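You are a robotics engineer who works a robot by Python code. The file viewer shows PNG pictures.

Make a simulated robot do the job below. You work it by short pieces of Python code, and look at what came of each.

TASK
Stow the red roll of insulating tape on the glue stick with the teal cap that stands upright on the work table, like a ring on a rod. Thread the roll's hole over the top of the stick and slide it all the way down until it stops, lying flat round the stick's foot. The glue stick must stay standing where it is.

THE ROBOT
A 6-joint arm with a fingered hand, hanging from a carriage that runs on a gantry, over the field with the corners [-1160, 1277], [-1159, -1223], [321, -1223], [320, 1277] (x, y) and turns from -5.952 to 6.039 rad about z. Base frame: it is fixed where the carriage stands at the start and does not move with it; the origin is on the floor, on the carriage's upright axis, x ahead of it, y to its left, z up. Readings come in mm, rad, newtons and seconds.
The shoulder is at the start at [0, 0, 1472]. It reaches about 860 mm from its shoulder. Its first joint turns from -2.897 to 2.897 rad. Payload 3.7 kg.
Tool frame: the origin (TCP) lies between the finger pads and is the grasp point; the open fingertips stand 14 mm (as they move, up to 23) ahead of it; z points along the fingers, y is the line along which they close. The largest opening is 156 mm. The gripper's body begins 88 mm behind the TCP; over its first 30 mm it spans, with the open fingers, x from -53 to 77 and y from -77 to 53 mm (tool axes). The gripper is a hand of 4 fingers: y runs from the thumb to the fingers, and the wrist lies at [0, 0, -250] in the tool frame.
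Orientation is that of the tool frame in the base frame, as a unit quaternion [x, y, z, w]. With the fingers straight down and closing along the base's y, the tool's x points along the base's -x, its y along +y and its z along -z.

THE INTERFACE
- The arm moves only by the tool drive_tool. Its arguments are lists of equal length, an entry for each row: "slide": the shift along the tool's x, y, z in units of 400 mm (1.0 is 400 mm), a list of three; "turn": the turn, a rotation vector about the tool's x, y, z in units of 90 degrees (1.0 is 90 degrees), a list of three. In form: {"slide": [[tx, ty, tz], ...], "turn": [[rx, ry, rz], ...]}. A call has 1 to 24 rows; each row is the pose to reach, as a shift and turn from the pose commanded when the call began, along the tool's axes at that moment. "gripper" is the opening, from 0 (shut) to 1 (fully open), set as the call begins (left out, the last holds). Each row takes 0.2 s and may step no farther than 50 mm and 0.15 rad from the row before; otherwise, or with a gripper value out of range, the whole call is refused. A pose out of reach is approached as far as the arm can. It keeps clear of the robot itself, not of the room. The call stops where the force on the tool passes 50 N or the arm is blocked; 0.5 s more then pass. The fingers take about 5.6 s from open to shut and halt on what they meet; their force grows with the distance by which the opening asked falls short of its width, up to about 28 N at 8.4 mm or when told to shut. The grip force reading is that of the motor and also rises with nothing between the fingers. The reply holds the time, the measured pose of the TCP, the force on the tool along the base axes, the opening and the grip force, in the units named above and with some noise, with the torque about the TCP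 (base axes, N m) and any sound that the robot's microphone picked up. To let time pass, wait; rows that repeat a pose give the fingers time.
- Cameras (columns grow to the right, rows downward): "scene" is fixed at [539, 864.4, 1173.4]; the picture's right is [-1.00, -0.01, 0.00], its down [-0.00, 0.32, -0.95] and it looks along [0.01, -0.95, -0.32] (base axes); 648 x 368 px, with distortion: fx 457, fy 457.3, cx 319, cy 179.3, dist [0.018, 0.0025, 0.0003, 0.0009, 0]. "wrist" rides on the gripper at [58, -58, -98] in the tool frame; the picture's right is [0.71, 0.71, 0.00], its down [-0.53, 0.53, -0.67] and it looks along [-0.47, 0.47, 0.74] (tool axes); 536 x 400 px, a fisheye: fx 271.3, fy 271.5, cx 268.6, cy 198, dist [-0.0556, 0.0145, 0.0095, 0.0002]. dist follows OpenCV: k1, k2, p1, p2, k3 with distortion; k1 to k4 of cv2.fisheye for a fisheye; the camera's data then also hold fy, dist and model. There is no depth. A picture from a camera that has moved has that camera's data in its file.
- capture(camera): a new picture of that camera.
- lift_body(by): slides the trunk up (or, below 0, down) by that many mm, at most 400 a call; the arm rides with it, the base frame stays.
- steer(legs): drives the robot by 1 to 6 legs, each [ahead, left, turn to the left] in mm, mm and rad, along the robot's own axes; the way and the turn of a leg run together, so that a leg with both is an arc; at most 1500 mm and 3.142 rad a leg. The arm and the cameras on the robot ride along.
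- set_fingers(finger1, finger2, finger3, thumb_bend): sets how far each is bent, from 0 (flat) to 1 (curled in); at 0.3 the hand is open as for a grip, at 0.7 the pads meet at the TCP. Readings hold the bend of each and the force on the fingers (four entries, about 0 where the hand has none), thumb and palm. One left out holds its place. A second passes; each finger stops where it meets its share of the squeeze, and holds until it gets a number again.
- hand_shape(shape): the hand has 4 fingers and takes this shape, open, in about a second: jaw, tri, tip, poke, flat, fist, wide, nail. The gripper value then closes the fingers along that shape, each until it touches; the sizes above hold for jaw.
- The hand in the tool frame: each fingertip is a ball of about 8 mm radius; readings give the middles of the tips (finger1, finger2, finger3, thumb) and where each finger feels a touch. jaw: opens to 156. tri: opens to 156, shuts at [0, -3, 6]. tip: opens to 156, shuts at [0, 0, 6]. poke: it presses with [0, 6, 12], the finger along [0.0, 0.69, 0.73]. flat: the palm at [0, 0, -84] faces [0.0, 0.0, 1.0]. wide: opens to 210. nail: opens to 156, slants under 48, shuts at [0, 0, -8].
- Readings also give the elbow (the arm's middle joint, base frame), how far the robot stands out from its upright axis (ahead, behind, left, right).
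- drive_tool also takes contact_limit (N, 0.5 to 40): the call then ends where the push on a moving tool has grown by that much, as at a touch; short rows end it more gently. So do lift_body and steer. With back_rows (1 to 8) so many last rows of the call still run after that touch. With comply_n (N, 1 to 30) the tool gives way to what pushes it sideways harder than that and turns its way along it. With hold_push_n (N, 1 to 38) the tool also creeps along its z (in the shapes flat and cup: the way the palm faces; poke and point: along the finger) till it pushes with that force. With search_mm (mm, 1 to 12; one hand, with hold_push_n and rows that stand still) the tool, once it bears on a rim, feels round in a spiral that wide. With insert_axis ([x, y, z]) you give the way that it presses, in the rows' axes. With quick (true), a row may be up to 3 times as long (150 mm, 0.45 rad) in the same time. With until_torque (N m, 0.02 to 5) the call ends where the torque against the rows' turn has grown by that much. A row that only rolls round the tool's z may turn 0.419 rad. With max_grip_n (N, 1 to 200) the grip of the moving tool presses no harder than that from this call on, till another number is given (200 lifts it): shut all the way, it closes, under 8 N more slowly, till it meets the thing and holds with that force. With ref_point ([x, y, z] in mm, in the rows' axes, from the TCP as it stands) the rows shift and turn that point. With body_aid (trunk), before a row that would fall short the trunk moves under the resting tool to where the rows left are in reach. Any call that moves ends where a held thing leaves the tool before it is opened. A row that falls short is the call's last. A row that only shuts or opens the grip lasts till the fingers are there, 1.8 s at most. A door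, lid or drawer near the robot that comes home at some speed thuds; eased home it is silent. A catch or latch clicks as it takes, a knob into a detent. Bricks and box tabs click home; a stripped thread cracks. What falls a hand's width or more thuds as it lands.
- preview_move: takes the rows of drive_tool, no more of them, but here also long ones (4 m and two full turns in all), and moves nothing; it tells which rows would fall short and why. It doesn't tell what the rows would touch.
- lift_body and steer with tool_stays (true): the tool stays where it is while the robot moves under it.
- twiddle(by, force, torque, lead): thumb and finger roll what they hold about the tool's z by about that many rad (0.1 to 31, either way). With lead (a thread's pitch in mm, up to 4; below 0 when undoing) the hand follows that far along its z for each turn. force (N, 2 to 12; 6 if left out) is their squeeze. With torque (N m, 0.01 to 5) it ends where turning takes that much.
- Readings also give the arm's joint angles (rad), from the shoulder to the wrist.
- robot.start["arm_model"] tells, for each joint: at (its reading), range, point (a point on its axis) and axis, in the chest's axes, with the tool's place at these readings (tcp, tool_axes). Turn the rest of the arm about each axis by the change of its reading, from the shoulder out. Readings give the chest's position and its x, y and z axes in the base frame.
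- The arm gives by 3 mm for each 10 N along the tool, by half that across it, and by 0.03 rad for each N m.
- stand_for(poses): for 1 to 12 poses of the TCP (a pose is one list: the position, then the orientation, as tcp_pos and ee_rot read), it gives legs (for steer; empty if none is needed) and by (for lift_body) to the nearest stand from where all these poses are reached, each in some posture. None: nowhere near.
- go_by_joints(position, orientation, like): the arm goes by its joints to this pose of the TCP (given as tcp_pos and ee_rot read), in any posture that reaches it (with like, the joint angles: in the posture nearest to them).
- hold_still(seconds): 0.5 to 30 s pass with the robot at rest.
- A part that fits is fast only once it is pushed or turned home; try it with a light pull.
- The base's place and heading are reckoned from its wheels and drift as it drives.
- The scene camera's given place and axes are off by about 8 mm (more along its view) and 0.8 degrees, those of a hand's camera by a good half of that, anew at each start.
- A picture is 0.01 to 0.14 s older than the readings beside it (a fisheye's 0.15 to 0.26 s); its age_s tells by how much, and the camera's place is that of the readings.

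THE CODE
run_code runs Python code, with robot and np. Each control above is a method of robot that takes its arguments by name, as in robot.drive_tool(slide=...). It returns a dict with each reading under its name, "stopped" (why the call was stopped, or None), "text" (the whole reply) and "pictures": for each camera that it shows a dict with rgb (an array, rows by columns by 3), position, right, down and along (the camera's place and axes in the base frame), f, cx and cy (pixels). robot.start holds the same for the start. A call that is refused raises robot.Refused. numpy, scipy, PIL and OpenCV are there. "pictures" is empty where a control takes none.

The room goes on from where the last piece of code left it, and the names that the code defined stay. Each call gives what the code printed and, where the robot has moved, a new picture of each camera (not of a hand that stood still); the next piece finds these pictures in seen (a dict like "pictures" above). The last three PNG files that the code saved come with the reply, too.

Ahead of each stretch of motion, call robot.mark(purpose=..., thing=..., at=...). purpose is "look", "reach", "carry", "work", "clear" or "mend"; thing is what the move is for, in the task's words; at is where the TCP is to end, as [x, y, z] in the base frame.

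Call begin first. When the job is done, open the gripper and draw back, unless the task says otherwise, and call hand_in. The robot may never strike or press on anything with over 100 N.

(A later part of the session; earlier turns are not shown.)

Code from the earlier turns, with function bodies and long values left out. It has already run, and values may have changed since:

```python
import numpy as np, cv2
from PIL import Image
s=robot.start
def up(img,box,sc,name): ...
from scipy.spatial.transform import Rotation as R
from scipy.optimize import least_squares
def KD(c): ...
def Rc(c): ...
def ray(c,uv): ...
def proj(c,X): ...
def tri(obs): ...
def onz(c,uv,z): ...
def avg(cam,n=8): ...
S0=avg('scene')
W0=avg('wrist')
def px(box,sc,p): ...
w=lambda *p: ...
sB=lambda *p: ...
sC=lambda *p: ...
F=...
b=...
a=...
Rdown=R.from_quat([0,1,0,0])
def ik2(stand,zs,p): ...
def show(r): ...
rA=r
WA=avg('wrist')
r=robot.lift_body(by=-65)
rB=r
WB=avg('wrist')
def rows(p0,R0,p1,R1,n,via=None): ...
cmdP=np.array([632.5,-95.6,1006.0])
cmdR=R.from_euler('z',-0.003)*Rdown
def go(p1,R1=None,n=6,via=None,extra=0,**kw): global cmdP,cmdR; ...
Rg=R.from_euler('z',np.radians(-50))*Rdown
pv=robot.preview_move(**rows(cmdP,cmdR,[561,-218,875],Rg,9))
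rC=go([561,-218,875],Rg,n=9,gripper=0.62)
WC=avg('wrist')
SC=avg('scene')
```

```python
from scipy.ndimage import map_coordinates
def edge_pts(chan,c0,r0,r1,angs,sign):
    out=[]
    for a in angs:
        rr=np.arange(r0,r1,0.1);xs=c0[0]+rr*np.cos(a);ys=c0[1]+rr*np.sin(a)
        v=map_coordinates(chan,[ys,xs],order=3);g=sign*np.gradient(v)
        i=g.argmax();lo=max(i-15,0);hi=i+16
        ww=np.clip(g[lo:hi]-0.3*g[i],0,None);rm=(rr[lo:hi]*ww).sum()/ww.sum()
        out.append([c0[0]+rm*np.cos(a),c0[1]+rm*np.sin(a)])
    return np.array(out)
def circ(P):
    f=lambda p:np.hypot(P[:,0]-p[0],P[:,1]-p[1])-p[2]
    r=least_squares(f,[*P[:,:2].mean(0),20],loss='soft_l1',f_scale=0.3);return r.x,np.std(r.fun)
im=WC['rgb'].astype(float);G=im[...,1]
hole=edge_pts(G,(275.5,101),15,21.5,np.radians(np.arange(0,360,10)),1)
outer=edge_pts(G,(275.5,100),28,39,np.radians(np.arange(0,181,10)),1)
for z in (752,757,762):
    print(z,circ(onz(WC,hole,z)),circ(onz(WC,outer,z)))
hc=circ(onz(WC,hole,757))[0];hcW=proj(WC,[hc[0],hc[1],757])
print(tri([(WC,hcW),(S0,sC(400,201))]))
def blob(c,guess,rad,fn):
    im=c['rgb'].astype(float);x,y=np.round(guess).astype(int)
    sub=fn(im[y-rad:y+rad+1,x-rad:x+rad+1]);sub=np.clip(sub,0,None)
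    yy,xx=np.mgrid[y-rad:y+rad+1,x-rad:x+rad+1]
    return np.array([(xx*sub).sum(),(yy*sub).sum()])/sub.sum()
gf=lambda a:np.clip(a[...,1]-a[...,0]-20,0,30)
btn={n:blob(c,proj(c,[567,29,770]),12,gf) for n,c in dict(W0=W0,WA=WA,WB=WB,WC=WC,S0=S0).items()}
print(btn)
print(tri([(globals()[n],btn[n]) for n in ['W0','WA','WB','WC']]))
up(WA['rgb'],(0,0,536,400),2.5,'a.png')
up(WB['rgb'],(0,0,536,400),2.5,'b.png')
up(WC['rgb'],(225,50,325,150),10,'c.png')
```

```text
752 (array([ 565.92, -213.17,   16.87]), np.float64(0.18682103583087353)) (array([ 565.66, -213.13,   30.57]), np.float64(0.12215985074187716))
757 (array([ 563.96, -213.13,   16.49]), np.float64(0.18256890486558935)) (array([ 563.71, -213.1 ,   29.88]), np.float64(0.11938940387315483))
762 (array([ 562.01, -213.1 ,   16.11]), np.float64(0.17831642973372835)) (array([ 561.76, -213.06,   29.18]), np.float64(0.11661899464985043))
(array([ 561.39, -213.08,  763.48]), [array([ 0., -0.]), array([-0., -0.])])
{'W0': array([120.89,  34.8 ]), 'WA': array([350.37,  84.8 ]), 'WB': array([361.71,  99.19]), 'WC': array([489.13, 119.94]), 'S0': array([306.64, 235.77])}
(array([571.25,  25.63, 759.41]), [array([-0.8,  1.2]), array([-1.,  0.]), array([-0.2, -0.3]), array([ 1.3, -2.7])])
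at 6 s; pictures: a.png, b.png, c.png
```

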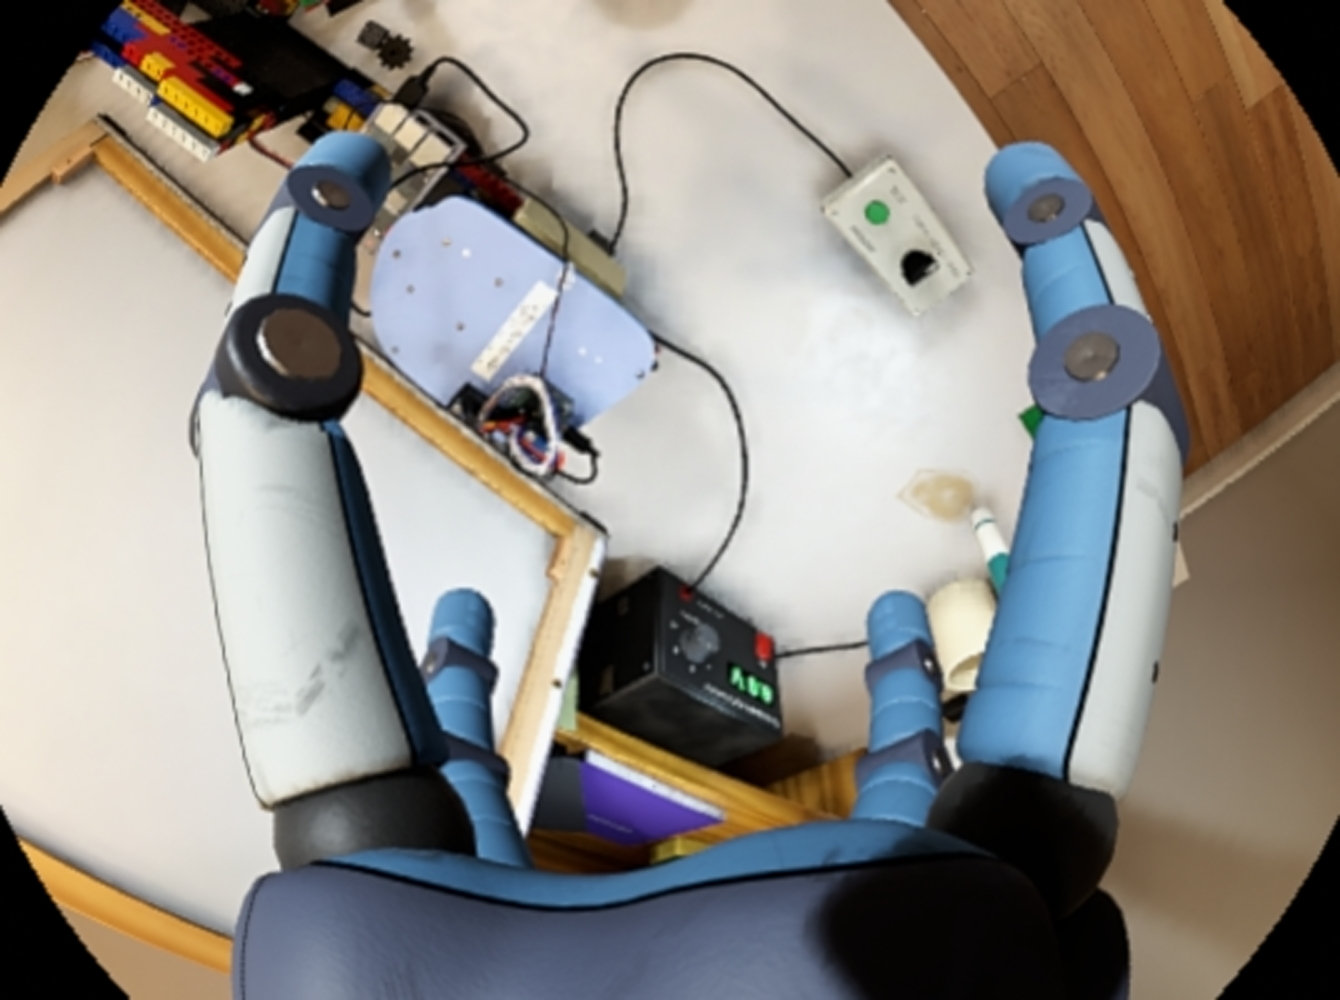

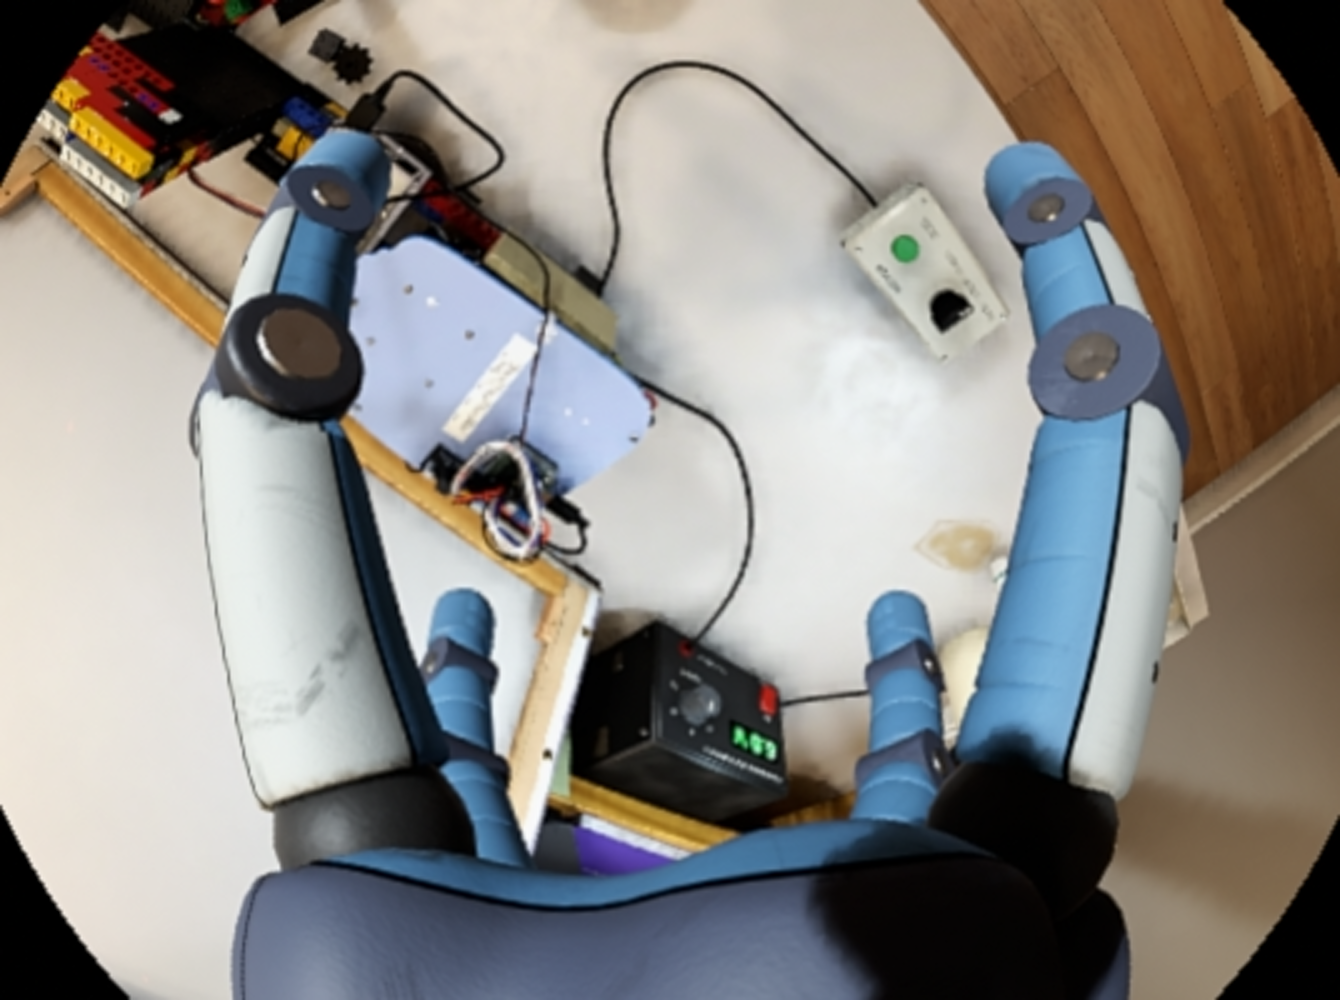

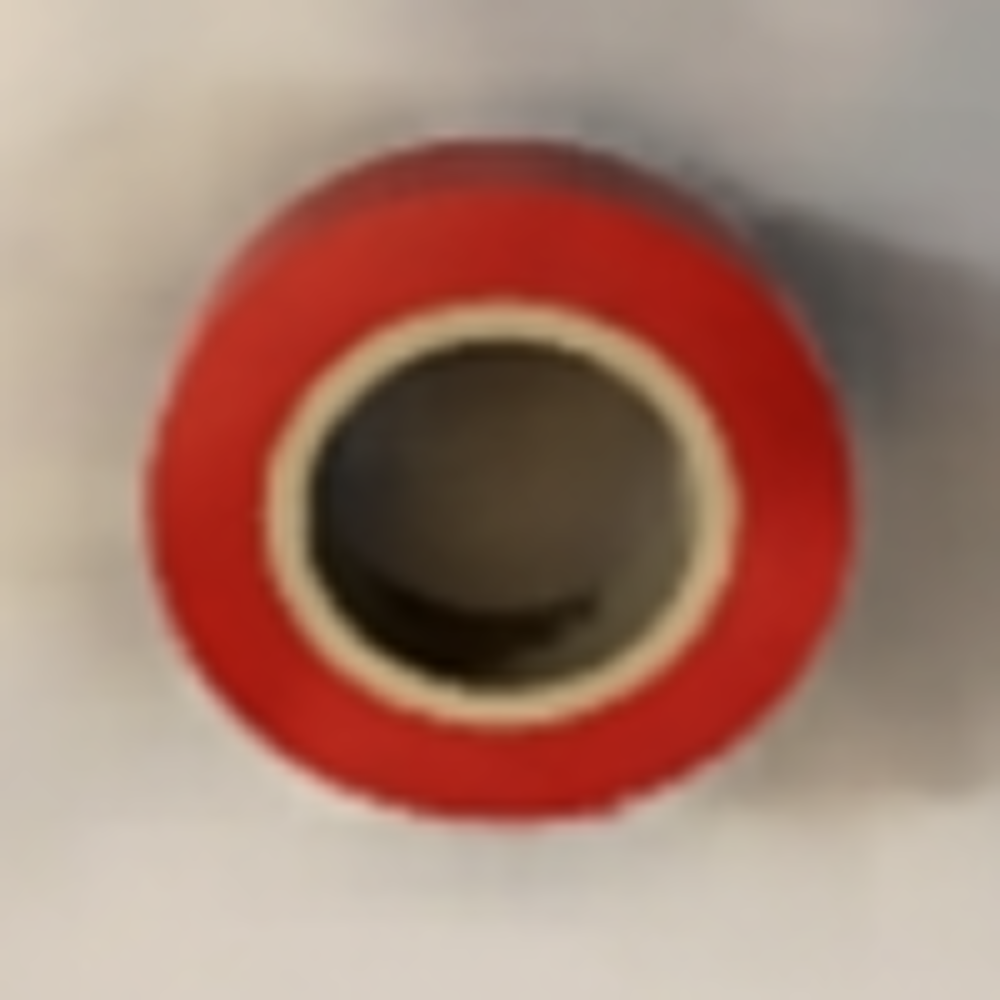

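```python
def toolcam(c,r):
    Rt=R.from_quat(r['ee_rot']);p=np.array(r['tcp_pos'])
    return Rt.inv().apply(c['position']-p),Rt.inv().as_matrix()@Rc(c)
for c,r in [(W0,s),(WA,rA),(WB,rB),(WC,rC),(rC['pictures']['wrist'],rC),(s['pictures']['wrist'],s)]:
    a,b=toolcam(c,r);print(a,b.T.ravel().round(4).tolist())
a,b=toolcam(s['pictures']['wrist'],s)
TC=dict(W0);TC.update(position=a,right=b[:,0],down=b[:,1],along=b[:,2])
def sph(c,X,rad,n=48):
    d=np.array(X)-c['position'];L=np.linalg.norm(d);d=d/L
    u=np.cross(d,[0.1,0.2,1]);u/=np.linalg.norm(u);v=np.cross(d,u);t=np.linspace(0,2*np.pi,n,endpoint=False)
    k=rad/np.sqrt(1-(rad/L)**2)
    return proj(c,np.array(X)+k*(np.outer(np.cos(t),u)+np.outer(np.sin(t),v)))
def over(img,box,sc,name,sets,gam=1.0):
    x0,y0,x1,y1=box
    im=cv2.resize(img[y0:y1,x0:x1],None,fx=sc,fy=sc,interpolation=cv2.INTER_CUBIC)
    im=(255*(im/255.)**gam).astype(np.uint8)
    for pts,col in sets:
        for p in np.atleast_2d(pts):
            cv2.circle(im,(int(round((p[0]-x0+.5)*sc-.5)),int(round((p[1]-y0+.5)*sc-.5))),1,col,-1)
    Image.fromarray(im).save(name)
over(W0['rgb'],(90,40,460,300),4,'a.png',[(sph(TC,t,8),(255,255,0)) for t in s['fingertips']],0.8)
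over(WC['rgb'],(140,70,420,290),5,'b.png',[(sph(TC,t,8),(255,255,0)) for t in rC['fingertips']],0.8)
tw=R.from_quat(rC['ee_rot']).apply(rC['fingertips'])+rC['tcp_pos']
over(SC['rgb'],(275,120,355,215),12,'c.png',[(sph(SC,t,8,20),(255,255,0)) for t in tw],0.7)
```

```text
Traceback (most recent call last):
  File "code10", line 5, in <module>
    for c,r in [(W0,s),(WA,rA),(WB,rB),(WC,rC),(rC['pictures']['wrist'],rC),(s['pictures']['wrist'],s)]:
                                                ~~~~~~~~~~~~~~^^^^^^^^^
KeyError: 'wrist'
at 6 s; pictures: none, as the robot has not moved
```

```python
for c,r in [(W0,s),(WA,rA),(WB,rB),(WC,rC),(s['pictures']['wrist'],s)]:
    a,b=toolcam(c,r);print(a,b.T.ravel().round(4).tolist())
a,b=toolcam(s['pictures']['wrist'],s)
TC=dict(W0);TC.update(position=a,right=b[:,0],down=b[:,1],along=b[:,2])
def sph(c,X,rad,n=48):
    d=np.array(X)-c['position'];L=np.linalg.norm(d);d=d/L
    u=np.cross(d,[0.1,0.2,1]);u/=np.linalg.norm(u);v=np.cross(d,u);t=np.linspace(0,2*np.pi,n,endpoint=False)
    k=rad/np.sqrt(1-(rad/L)**2)
    return proj(c,np.array(X)+k*(np.outer(np.cos(t),u)+np.outer(np.sin(t),v)))
def over(img,box,sc,name,sets,gam=1.0):
    x0,y0,x1,y1=box
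    im=cv2.resize(img[y0:y1,x0:x1],None,fx=sc,fy=sc,interpolation=cv2.INTER_CUBIC)
    im=(255*(im/255.)**gam).astype(np.uint8)
    for pts,col in sets:
        for p in np.atleast_2d(pts):
            cv2.circle(im,(int(round((p[0]-x0+.5)*sc-.5)),int(round((p[1]-y0+.5)*sc-.5))),1,col,-1)
    Image.fromarray(im).save(name)
over(W0['rgb'],(90,40,460,300),4,'a.png',[(sph(TC,t,8),(255,255,0)) for t in s['fingertips']],0.8)
over(WC['rgb'],(140,70,420,290),5,'b.png',[(sph(TC,t,8),(255,255,0)) for t in rC['fingertips']],0.8)
tw=R.from_quat(rC['ee_rot']).apply(rC['fingertips'])+rC['tcp_pos']
over(SC['rgb'],(275,120,355,215),12,'c.png',[(sph(SC,t,8,20),(255,255,0)) for t in tw],0.7)
print([robot.capture(camera='wrist')['pictures']['wrist']['position'] for _ in range(4)])
```

```text
[ 58.09 -58.02 -98.82] [0.7093, 0.7049, -0.0008, -0.5258, 0.5283, -0.6667, -0.4695, 0.4733, 0.7453]
[ 58.18 -59.32 -98.82] [0.7065, 0.7077, -0.0035, -0.5288, 0.5246, -0.6672, -0.4704, 0.4733, 0.7448]
[ 58.16 -59.23 -98.58] [0.7079, 0.7063, -0.0019, -0.5257, 0.525, -0.6693, -0.4717, 0.4748, 0.743]
[ 58.18 -58.95 -99.35] [0.7088, 0.7054, 0.0001, -0.5246, 0.5272, -0.6685, -0.4717, 0.4738, 0.7437]
[ 58.09 -58.02 -98.82] [0.7093, 0.7049, -0.0008, -0.5258, 0.5283, -0.6667, -0.4695, 0.4733, 0.7453]
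[array([ 479.7, -211.5,  972.5]), array([ 479.7, -211.5,  972.5]), array([ 479.7, -211.5,  972.5]), array([ 479.7, -211.5,  972.5])]
at 6 s; pictures: a.png, b.png, c.png
```

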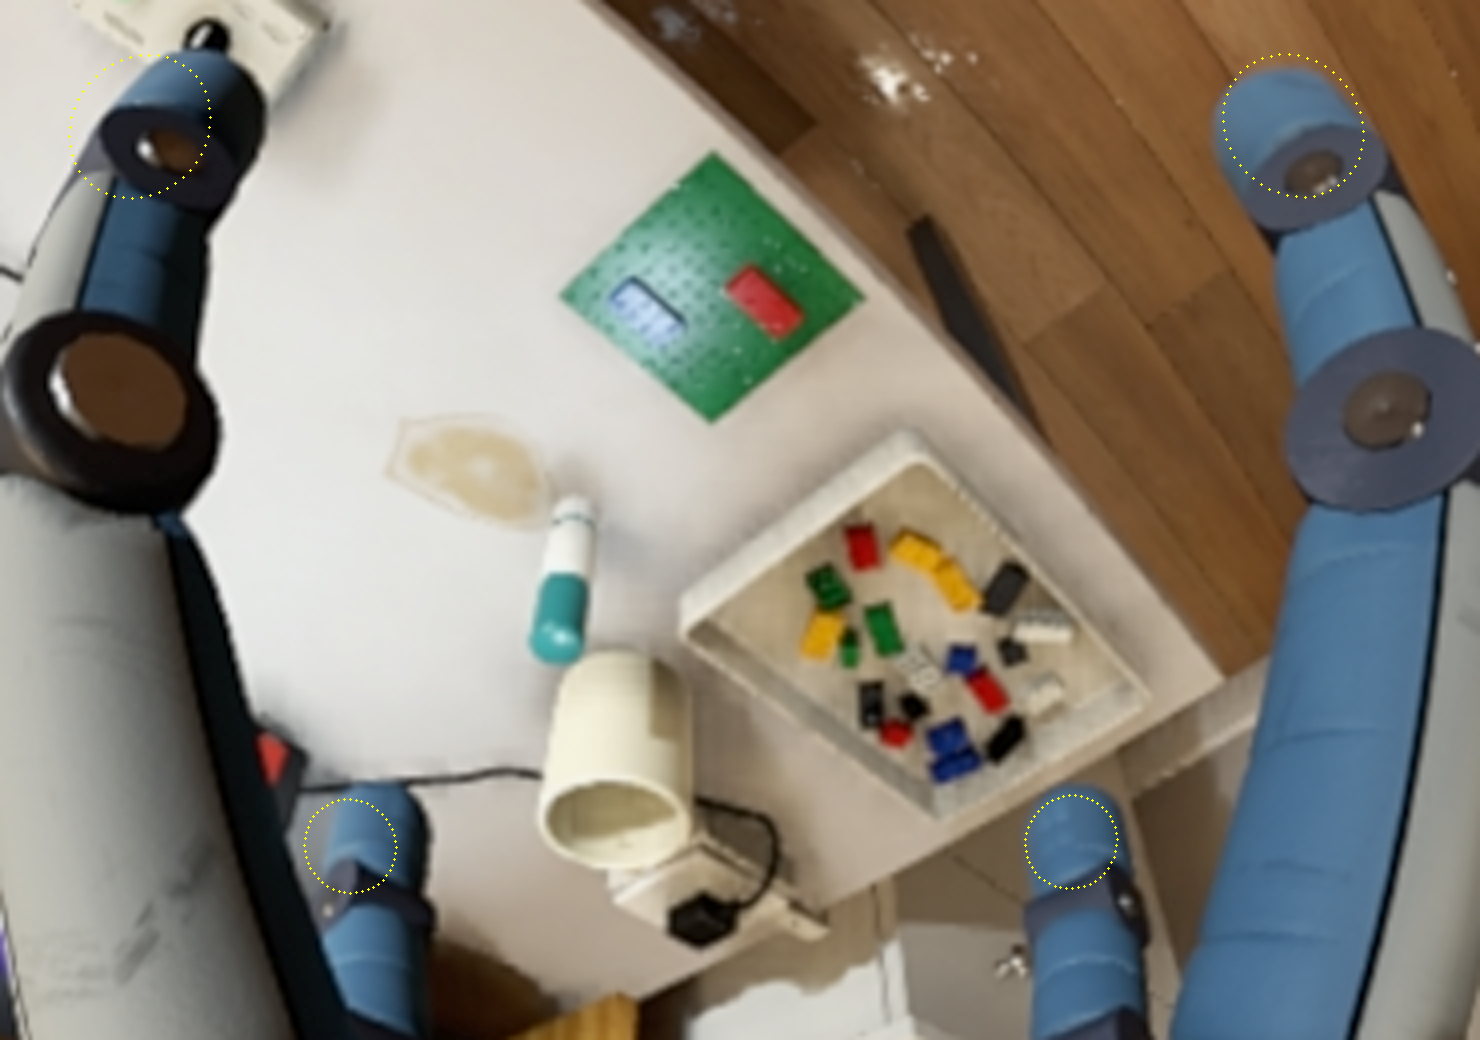

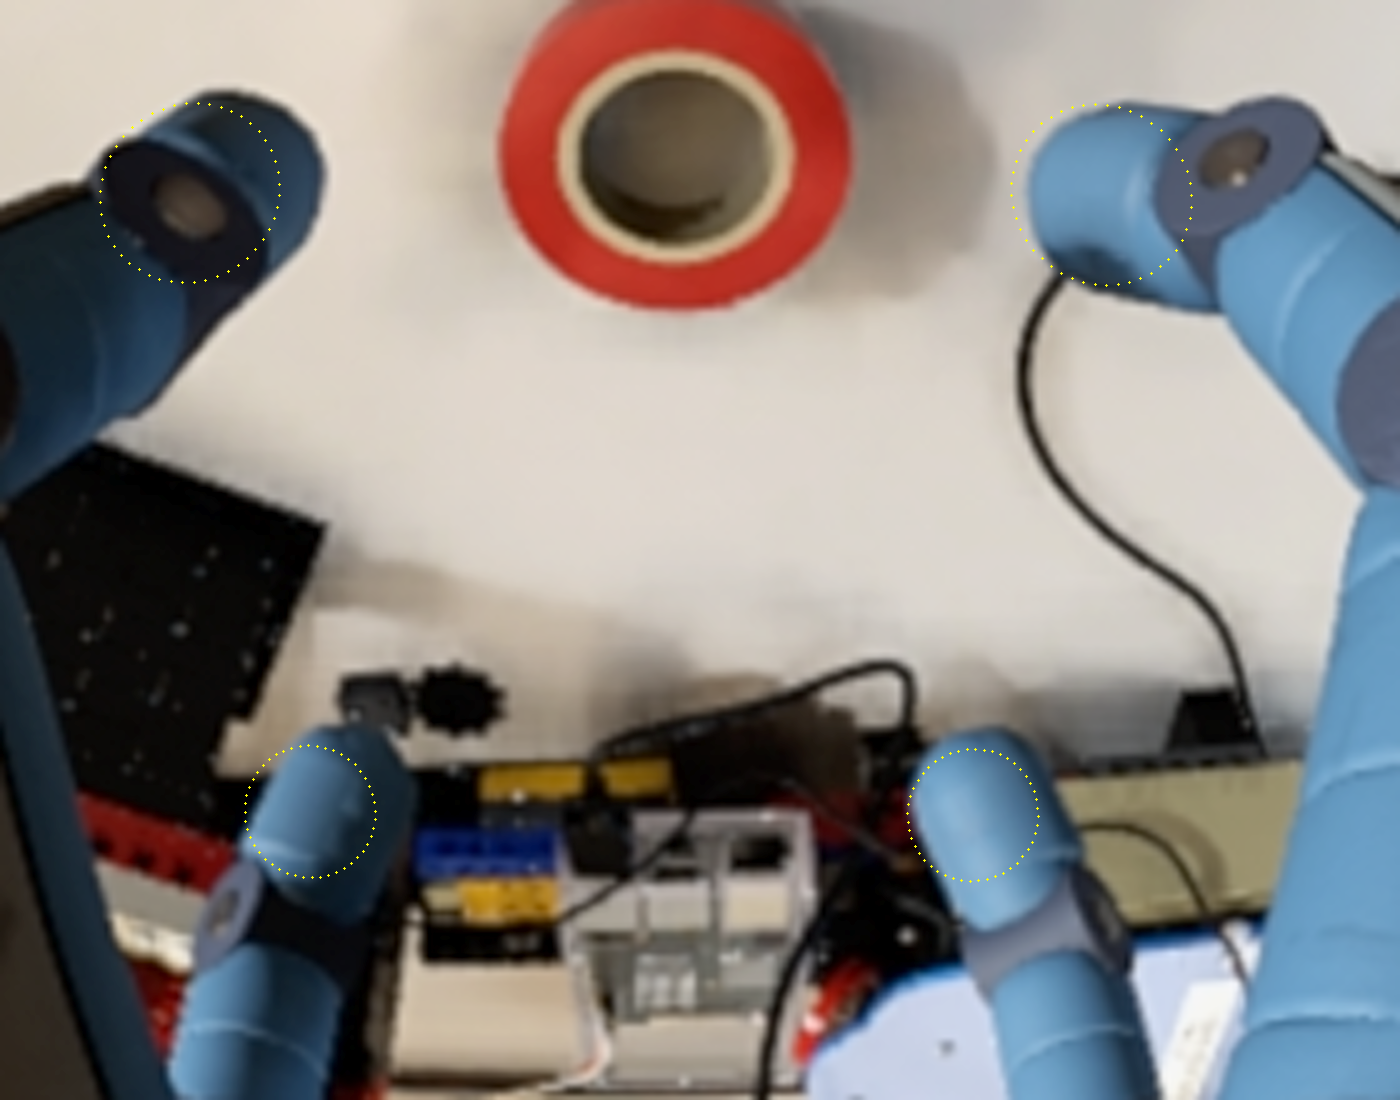

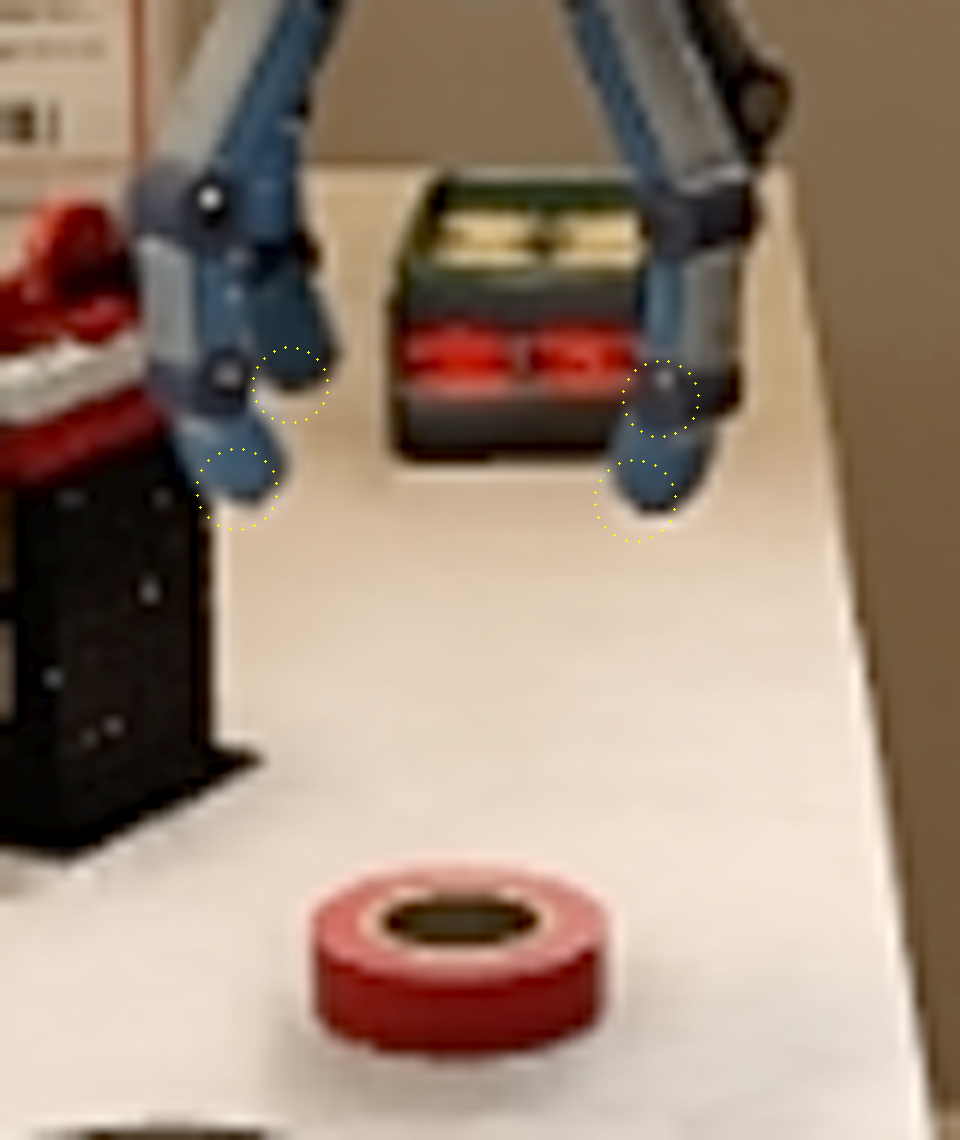

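```python
# nominal mount
al=np.array([-0.4722,0.4722,0.7444]);al/=np.linalg.norm(al);ri=np.array([1,1,0])/np.sqrt(2);dn=np.cross(al,ri)
Mn=np.array([ri,dn,al]).T;pn=np.array([58.4,-58.4,-98.5])
def toolpose(c):
    Rt=Rc(c)@Mn.T;return c['position']-Rt@pn,Rt
for c in (W0,WA,WB,WC):
    p,Rt=toolpose(c);print(p,Rt[:,2].round(4).tolist())
def mk(c,p,M):
    d=dict(c);d.update(position=p,right=M[:,0],down=M[:,1],along=M[:,2]);return d
def tcam(x): return mk(W0,pn+x[:3],R.from_rotvec(x[3:6]).as_matrix()@Mn)
def wcam(c,x,dp=np.zeros(6)):
    p,Rt=toolpose(c);t=tcam(x);Rt=R.from_rotvec(dp[3:]).as_matrix()@Rt
    return mk(c,p+dp[:3]+Rt@t['position'],Rt@Rc(t))
def scam(x,c=None): return mk(S0 if c is None else c,S0['position']+x[:3],R.from_rotvec(x[3:6]).as_matrix()@Rc(S0))
def tipsT(r): return np.array([[r,0,6],[0,r,6],[-r,0,6],[0,-r,6.]])
tipobs=[(tipsT(86),np.array([px((90,40),4,p) for p in [(1286,138),(1075,835),(380,833),(192,120)]])),
        (tipsT(56.2),np.array([px((140,70),5,p) for p in [(1120,192),(981,798),(347,795),(233,181)]]))]
# scene tips
stip=[('W0',tipsT(86)[i],px((310,0),7,p)) for i,p in enumerate([(1030,725),(648,813),(121,731),(517,661)])]+\
     [('WC',tipsT(56.2)[i],px((275,120),12,p)) for i,p in enumerate([(653,472),(244,461),(297,353)])]
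f25=lambda *p:px((0,0),2.5,p)
feat={'btn':dict(btn)}
for k in ['pl_far_hi','pl_far_lo','pl_near_lo','pl_near_hi','top','red']: feat[k]=dict(S0=F[k][0],W0=F[k][1])
feat['roll']=dict(S0=sC(400,201),WC=hcW)
rf=lambda a:np.clip(a[...,0]-a[...,1]-50,0,30)
feat['sw']=dict(S0=blob(S0,(52,323),14,rf),WA=blob(WA,f25(764,647),9,rf),WB=blob(WB,f25(768,697),9,rf),WC=blob(WC,f25(1270,665),9,rf))
lf=lambda a:np.clip(a[...,1]-120,0,30)*(a[...,1]>a[...,2]+25)
feat['led']=dict(S0=blob(S0,(51,281),20,lf),WA=blob(WA,f25(750,685),13,lf),WB=blob(WB,f25(753,743),13,lf),WC=blob(WC,f25(1277,722),13,lf))
feat['gear']=dict(WA=f25(395,50),WB=f25(352,65),WC=f25(579,524))
feat['corner']=dict(S0=sC(208,39),WC=px((140,70),5,(329,524)))
views=dict(W0=W0,WA=WA,WB=WB,WC=WC);grp=dict(W0=0,WA=1,WB=1,WC=1)
def BA(verbose=True):
    names=list(feat);vn=list(views);ng=max(grp.values())+1
    X0=[tri([(S0 if v=='S0' else views[v],uv) for v,uv in feat[k].items()])[0] for k in names]
    def unpack(x):
        o=12;g=x[o:o+3*ng].reshape(-1,3);o+=3*ng;d=x[o:o+6*len(vn)].reshape(-1,6);o+=6*len(vn)
        dps={}
        for i,v in enumerate(vn):
            gg=g[grp[v]];p=toolpose(views[v])[0]-toolpose(views[[u for u in vn if grp[u]==grp[v]][-1]])[0]
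            dps[v]=d[i]+np.array([gg[0]-gg[2]*p[1],gg[1]+gg[2]*p[0],0,0,0,gg[2]])
        return g,d,dps,x[o:].reshape(-1,3)
    def res(x,pr=False):
        g,d,dps,X=unpack(x);out=[x[:3]/3,x[3:6]/0.006,x[6:9]/np.array([6,10,6]),x[9:12]/0.01,(d/np.array([.4,.4,.4,.001,.001,.001])).ravel(),g[0]/np.array([.01,.01,1e-5]),(g[1:]/np.array([3,3,.004])).ravel()]
        cams={v:wcam(views[v],x,dps[v]) for v in vn};cams['S0']=scam(x[6:])
        for T,uv in tipobs:
            e=proj(tcam(x),T)-uv;out.append(e.ravel()/2.0)
            if pr:print('tips',e.ravel())
        for v,T,uv in stip:
            p,Rt=toolpose(views[v]);e=proj(cams['S0'],p+dps[v][:3]+R.from_rotvec(dps[v][3:]).apply(Rt@T))-uv;out.append(e/0.6)
            if pr:print('stip',v,e)
        for k,Xk in zip(names,X):
            es={v:proj(cams[v],Xk)-uv for v,uv in feat[k].items()}
            out+= [e/0.5 for e in es.values()]
            if pr:print(k,Xk,{v:e.round(1).tolist() for v,e in es.items()})
        D=dict(zip(names,X));pl=np.array([D[k] for k in ['pl_far_hi','pl_far_lo','pl_near_lo','pl_near_hi']])
        out.append((pl[:,2]-pl[:,2].mean())/0.5)
        return np.concatenate(out)
    x0=np.r_[np.zeros(12+3*ng+6*len(vn)),np.ravel(X0)]
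    sol=least_squares(res,x0,loss='soft_l1',f_scale=1.5,x_scale='jac',max_nfev=40)
    res(sol.x,verbose);cov=np.linalg.inv(sol.jac.T@sol.jac);sd=np.sqrt(np.diag(cov))
    print('wrist',sol.x[:3],np.degrees(sol.x[3:6]),'sd',sd[:3],np.degrees(sd[3:6]));print('scene',sol.x[6:9],np.degrees(sol.x[9:12]))
    g,d,dps,X=unpack(sol.x);print('odo',g)
    return sol.x,dps,dict(zip(names,X))
xs,dps,XX=BA()
```

```text
[ 447.08  237.52 1070.9 ] [0.0004, -0.0004, -1.0]
[ 632.57  -96.47 1070.76] [-0.001, 0.002, -1.0]
[ 632.68  -95.99 1006.35] [0.0001, 0.0008, -1.0]
[ 561.94 -218.15  873.93] [-0.0008, 0.0006, -1.0]
tips [-0.39 -0.25  0.64 -0.39  0.27 -0.71  0.1   0.98]
tips [-1.19  1.71  0.28 -0.62  0.06 -0.68  0.32  2.04]
stip W0 [-0.11  0.11]
stip W0 [-0.11  0.01]
stip W0 [ 0.07 -0.53]
stip W0 [ 0.14 -0.04]
stip WC [-0.04 -0.08]
stip WC [0.22 0.08]
stip WC [0.31 0.32]
btn [571.86  20.78 764.84] {'W0': [-0.0, -0.0], 'WA': [0.1, -0.2], 'WB': [0.3, -0.3], 'WC': [0.0, 0.4], 'S0': [-0.2, 0.3]}
pl_far_hi [574.4  261.59 742.28] {'S0': [0.1, 0.1], 'W0': [-0.1, -0.0]}
pl_far_lo [479.2  261.53 742.42] {'S0': [0.0, 0.3], 'W0': [-0.2, -0.1]}
pl_near_lo [479.07 356.86 742.11] {'S0': [-0.1, -0.2], 'W0': [0.2, 0.0]}
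pl_near_hi [574.83 356.95 742.1 ] {'S0': [-0.1, -0.2], 'W0': [0.2, 0.1]}
top [660.   347.43 833.38] {'S0': [0.3, 0.2], 'W0': [-0.4, 0.4]}
red [511.1  325.01 752.17] {'S0': [-0.1, -0.0], 'W0': [0.2, -0.1]}
roll [ 563.43 -216.5   758.51] {'S0': [0.5, 0.2], 'WC': [-0.0, 0.2]}
sw [914.9  309.45 771.21] {'S0': [0.1, 0.1], 'WA': [-0.3, 0.0], 'WB': [-0.3, 0.0], 'WC': [0.6, -0.1]}
led [921.9  293.25 823.25] {'S0': [0.0, -0.0], 'WA': [-0.8, 0.0], 'WB': [-0.2, 0.3], 'WC': [0.7, -0.6]}
gear [ 709.75 -280.62  735.49] {'WA': [-0.2, 0.8], 'WB': [0.2, -0.6], 'WC': [-0.0, 0.1]}
corner [ 625.61 -287.88  772.44] {'S0': [-6.5, -1.0], 'WC': [0.0, -0.4]}
wrist [-0.18 -3.07 -5.95] [ 0.26 -0.23 -0.18] sd [0.66 0.62 0.69] [0.16 0.14 0.19]
scene [ -2.3  -16.85  -7.81] [ 0.09 -0.15  0.26]
odo [[ 0.    0.    0.  ]
 [ 0.05 -0.4  -0.  ]]
at 6 s; pictures: none, as the robot has not moved
```

```python
del feat['corner']
xs,dps,XX=BA(False);print(XX['roll'],XX['top'],XX['pl_far_hi'],dps['WC'])
tgt=XX['roll']-dps['WC'][:3]
goal=np.array([tgt[0]-0.7,tgt[1],761.0])
print(robot.preview_move(**rows(cmdP,cmdR,goal,Rg,8))['text'])
robot.mark(purpose="reach",thing="red roll of insulating tape",at=goal.round(0).tolist())
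rD=go(goal,n=8,gripper=0.52)
WD=avg('wrist');SD=avg('scene')
print(toolpose(WD))
up(WD['rgb'],(140,70,420,290),5,'a.png')
up(SD['rgb'],(275,140,355,225),12,'b.png')
```

```text
wrist [-0.19 -3.16 -6.07] [ 0.21 -0.24 -0.21] sd [0.66 0.62 0.7 ] [0.16 0.14 0.19]
scene [ -1.78 -16.97  -7.06] [ 0.15 -0.14  0.22]
odo [[ 0.    0.   -0.  ]
 [ 0.28 -0.33 -0.  ]]
[ 563.9  -216.34  758.19] [660.03 347.85 833.66] [574.44 262.05 742.42] [ 0.23 -0.07  0.04  0.   -0.    0.  ]
every row is in reach
fingertips at the last pose, as now bent (base frame): [[527.0, -173.0, 755.0], [606.0, -180.0, 755.0], [599.0, -259.0, 755.0], [520.0, -252.0, 754.0]]
t: 8.0
tcp_pos: [563.3, -217.7, 760.6]
ee_rot: [0.423, 0.906, 0.0, 0.001]
force: [0.2, 0.7, 0.3]
ft_torque: [0.01, -0.01, 0.0]
gripper_width: 80.5
grasp_force: 0.0
shape: jaw
bend: [0.49, 0.49, 0.49, 0.49]
finger forces: [0.0, 0.1, 0.1, 0.0, 0.1, 0.0]
fingertips: [[47.7, -0.1, 5.5], [0.0, 47.9, 6.1], [-48.0, 0.6, 6.1], [-0.1, -48.2, 5.9]]
joint angles: [-0.298, 0.328, 0.0, 1.045, -0.002, -1.374, -0.401]
elbow: [323.4, -289.9, 1098.6]
joints allow a turn about the tool's z of: [3.316, -2.618]
trunk travel left (down, up): [-554.0, 125.0]
robot x, y, heading: [184.3, -336.6, -0.006]
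stands out: [446.0, 94.0, 184.0, 94.0]
chest position: [185.2, -333.8, 1408.3]
chest axes: [[1.0, -0.003, 0.0], [0.003, 1.0, 0.0], [0.0, 0.0, 1.0]]
cmd [ 562.97 -216.27  761.  ] [0.4226, 0.9063, 0.0, 0.0]
(array([ 563.3 , -217.96,  761.44]), array([[-0.64,  0.77, -0.  ],
       [ 0.77,  0.64,  0.  ],
       [ 0.  , -0.  , -1.  ]]))
at 8 s; pictures: scene, wrist, a.png, b.png
```

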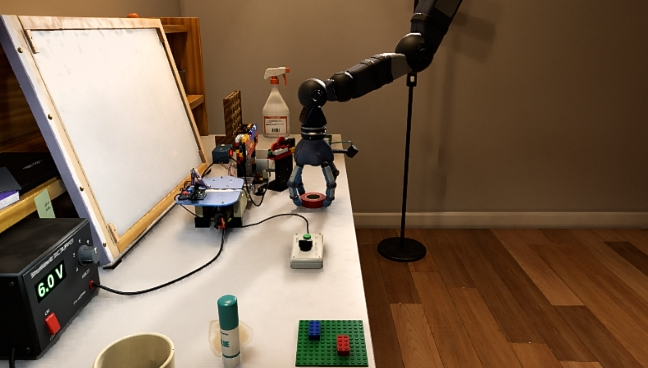

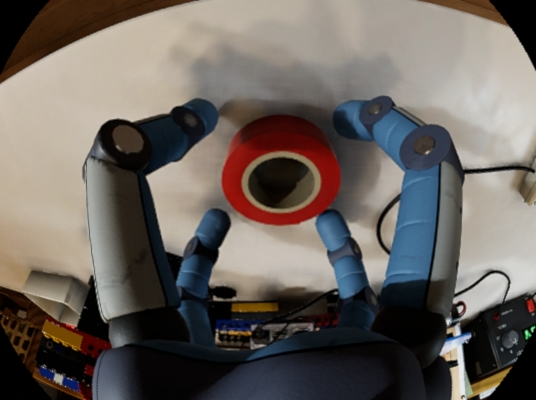

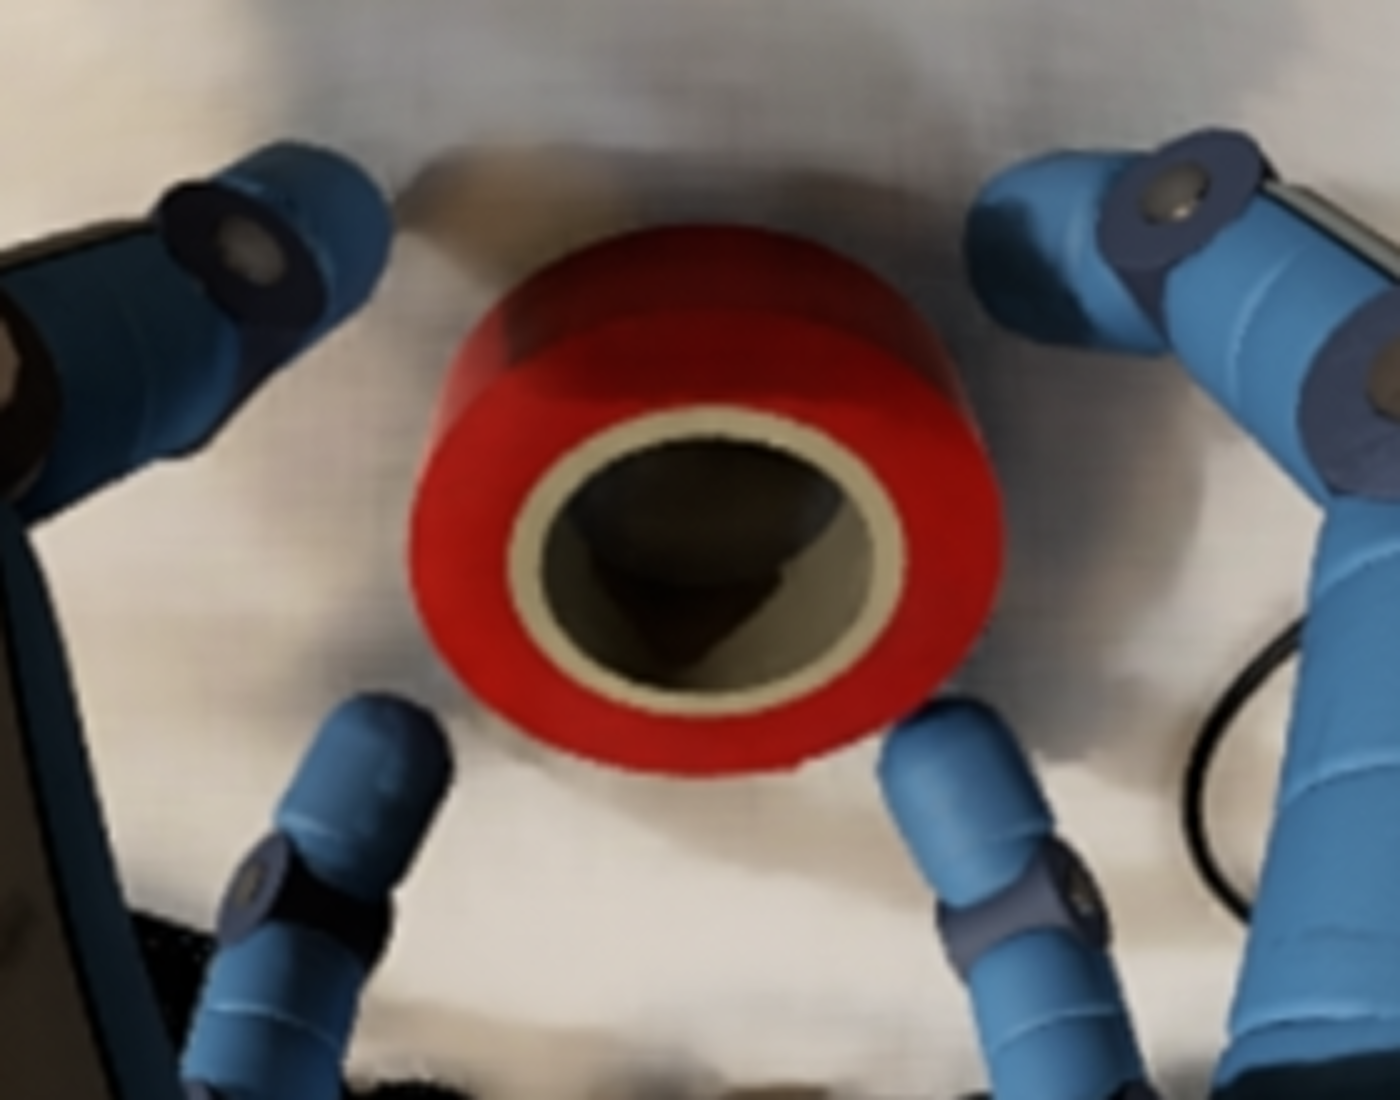

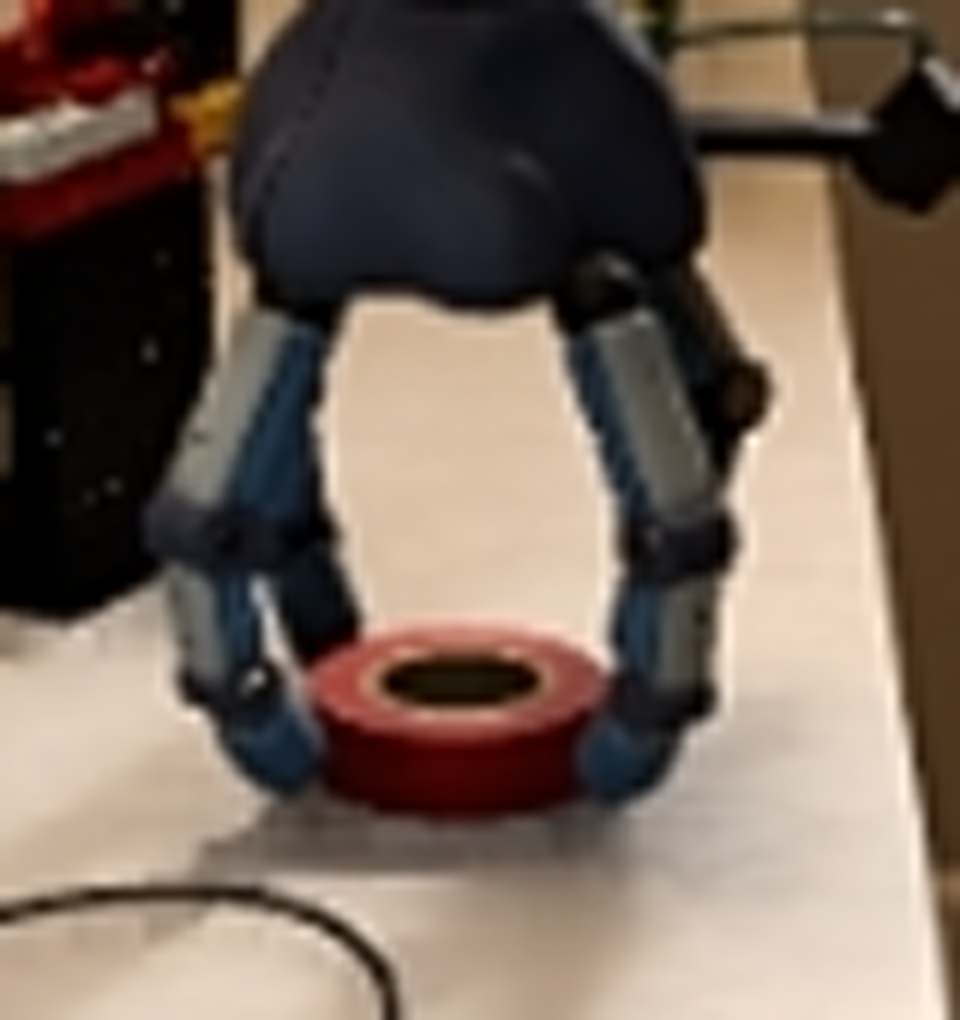

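```python
def ring3(c,r,z,angs): return np.c_[c[0]+r*np.cos(angs),c[1]+r*np.sin(angs),np.full(len(angs),z)]
def ring_edges(cam,chan,c,r,z,angs,sign,dr=2.0):
    out=[]
    for a in angs:
        rr=np.linspace(r-dr,r+dr,81);uv=proj(cam,np.c_[c[0]+rr*np.cos(a),c[1]+rr*np.sin(a),np.full(81,z)])
        v=map_coordinates(chan,[uv[:,1],uv[:,0]],order=3,prefilter=False);g=sign*np.gradient(v);i=g.argmax()
        ww=np.clip(g-0.5*g[i],0,None);ww[np.abs(np.arange(81)-i)>20]=0
        if ww.sum()>0: out.append((uv*ww[:,None]).sum(0)/ww.sum())
    return np.array(out)
A=np.radians(np.arange(0,360,6))
cC=wcam(WC,xs);cD=wcam(WD,xs)
def fitring(cam,img,z,c,r,sign,angs=A,dr=2.0,chan=None):
    ch=img[...,1].astype(float) if chan is None else chan
    for _ in range(3):
        e=ring_edges(cam,ch,c,r,z,angs,sign,dr);p,sd=circ(onz(cam,e,z));c=p[:2];r=p[2]
    return e,p,sd
c0=onz(cD,px((140,70),5,(708,570)),758)
eD,pD,sd=fitring(cD,WD['rgb'],758,c0,16.5,1);print(pD,sd)
eD2,pD2,sd=fitring(cD,WD['rgb'],758,pD,19.7,-1);print(pD2,sd)
eC,pC,sd=fitring(cC,WC['rgb'],758,XX['roll'],16.5,1);print(pC,sd)
eC2,pC2,sd=fitring(cC,WC['rgb'],758,XX['roll'],19.7,-1);print(pC2,sd)
eD3,pD3,sd=fitring(cD,WD['rgb'],758,pD,30,1,np.radians(np.arange(-100,90,5)));print(pD3,sd)
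for z in (752,754,756,758,760):
    print(z,(circ(onz(cD,eD,z))[0]+circ(onz(cD,eD2,z))[0])/2,(circ(onz(cC,eC,z))[0]+circ(onz(cC,eC2,z))[0])/2,circ(onz(cD,eD3,z))[0])
    p=circ(onz(cD,eD3,z))[0]
    zz=np.arange(725,750,.1);d=[abs(np.linalg.norm(onz(cD,px((140,70),5,(703,224)),k)[:2]-p[:2])-p[2]) for k in zz];print('  bottom',zz[np.argmin(d)])
over(WD['rgb'],(140,70,420,290),5,'a.png',[(sph(tcam(xs),t,8),(255,255,0)) for t in tipsT(48.1)]+[(eD,(0,255,0)),(eD2,(0,255,0)),(eD3,(0,255,0))],0.7)
```

```text
[ 566.58 -214.48   17.11] 0.08752610515741598
[ 566.57 -214.51   20.42] 0.07520750322885521
[ 563.65 -216.29   16.87] 0.10887569595939162
[ 563.71 -216.31   20.3 ] 0.08666581674575985
[ 566.33 -214.52   30.84] 0.41535230850750726
752 [ 571.45 -214.59   19.8 ] [ 566.02 -216.37   19.09] [ 571.19 -214.61   32.56]
  bottom 732.9000000000018
754 [ 569.83 -214.56   19.46] [ 565.24 -216.34   18.92] [ 569.57 -214.58   31.98]
  bottom 735.2000000000023
756 [ 568.2  -214.53   19.11] [ 564.46 -216.32   18.75] [ 567.95 -214.55   31.41]
  bottom 737.6000000000029
758 [ 566.58 -214.5    18.76] [ 563.68 -216.3    18.58] [ 566.33 -214.52   30.84]
  bottom 739.9000000000034
760 [ 564.95 -214.47   18.41] [ 562.89 -216.27   18.41] [ 564.71 -214.49   30.27]
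  bottom 742.2000000000039
at 8 s; pictures: a.png
```

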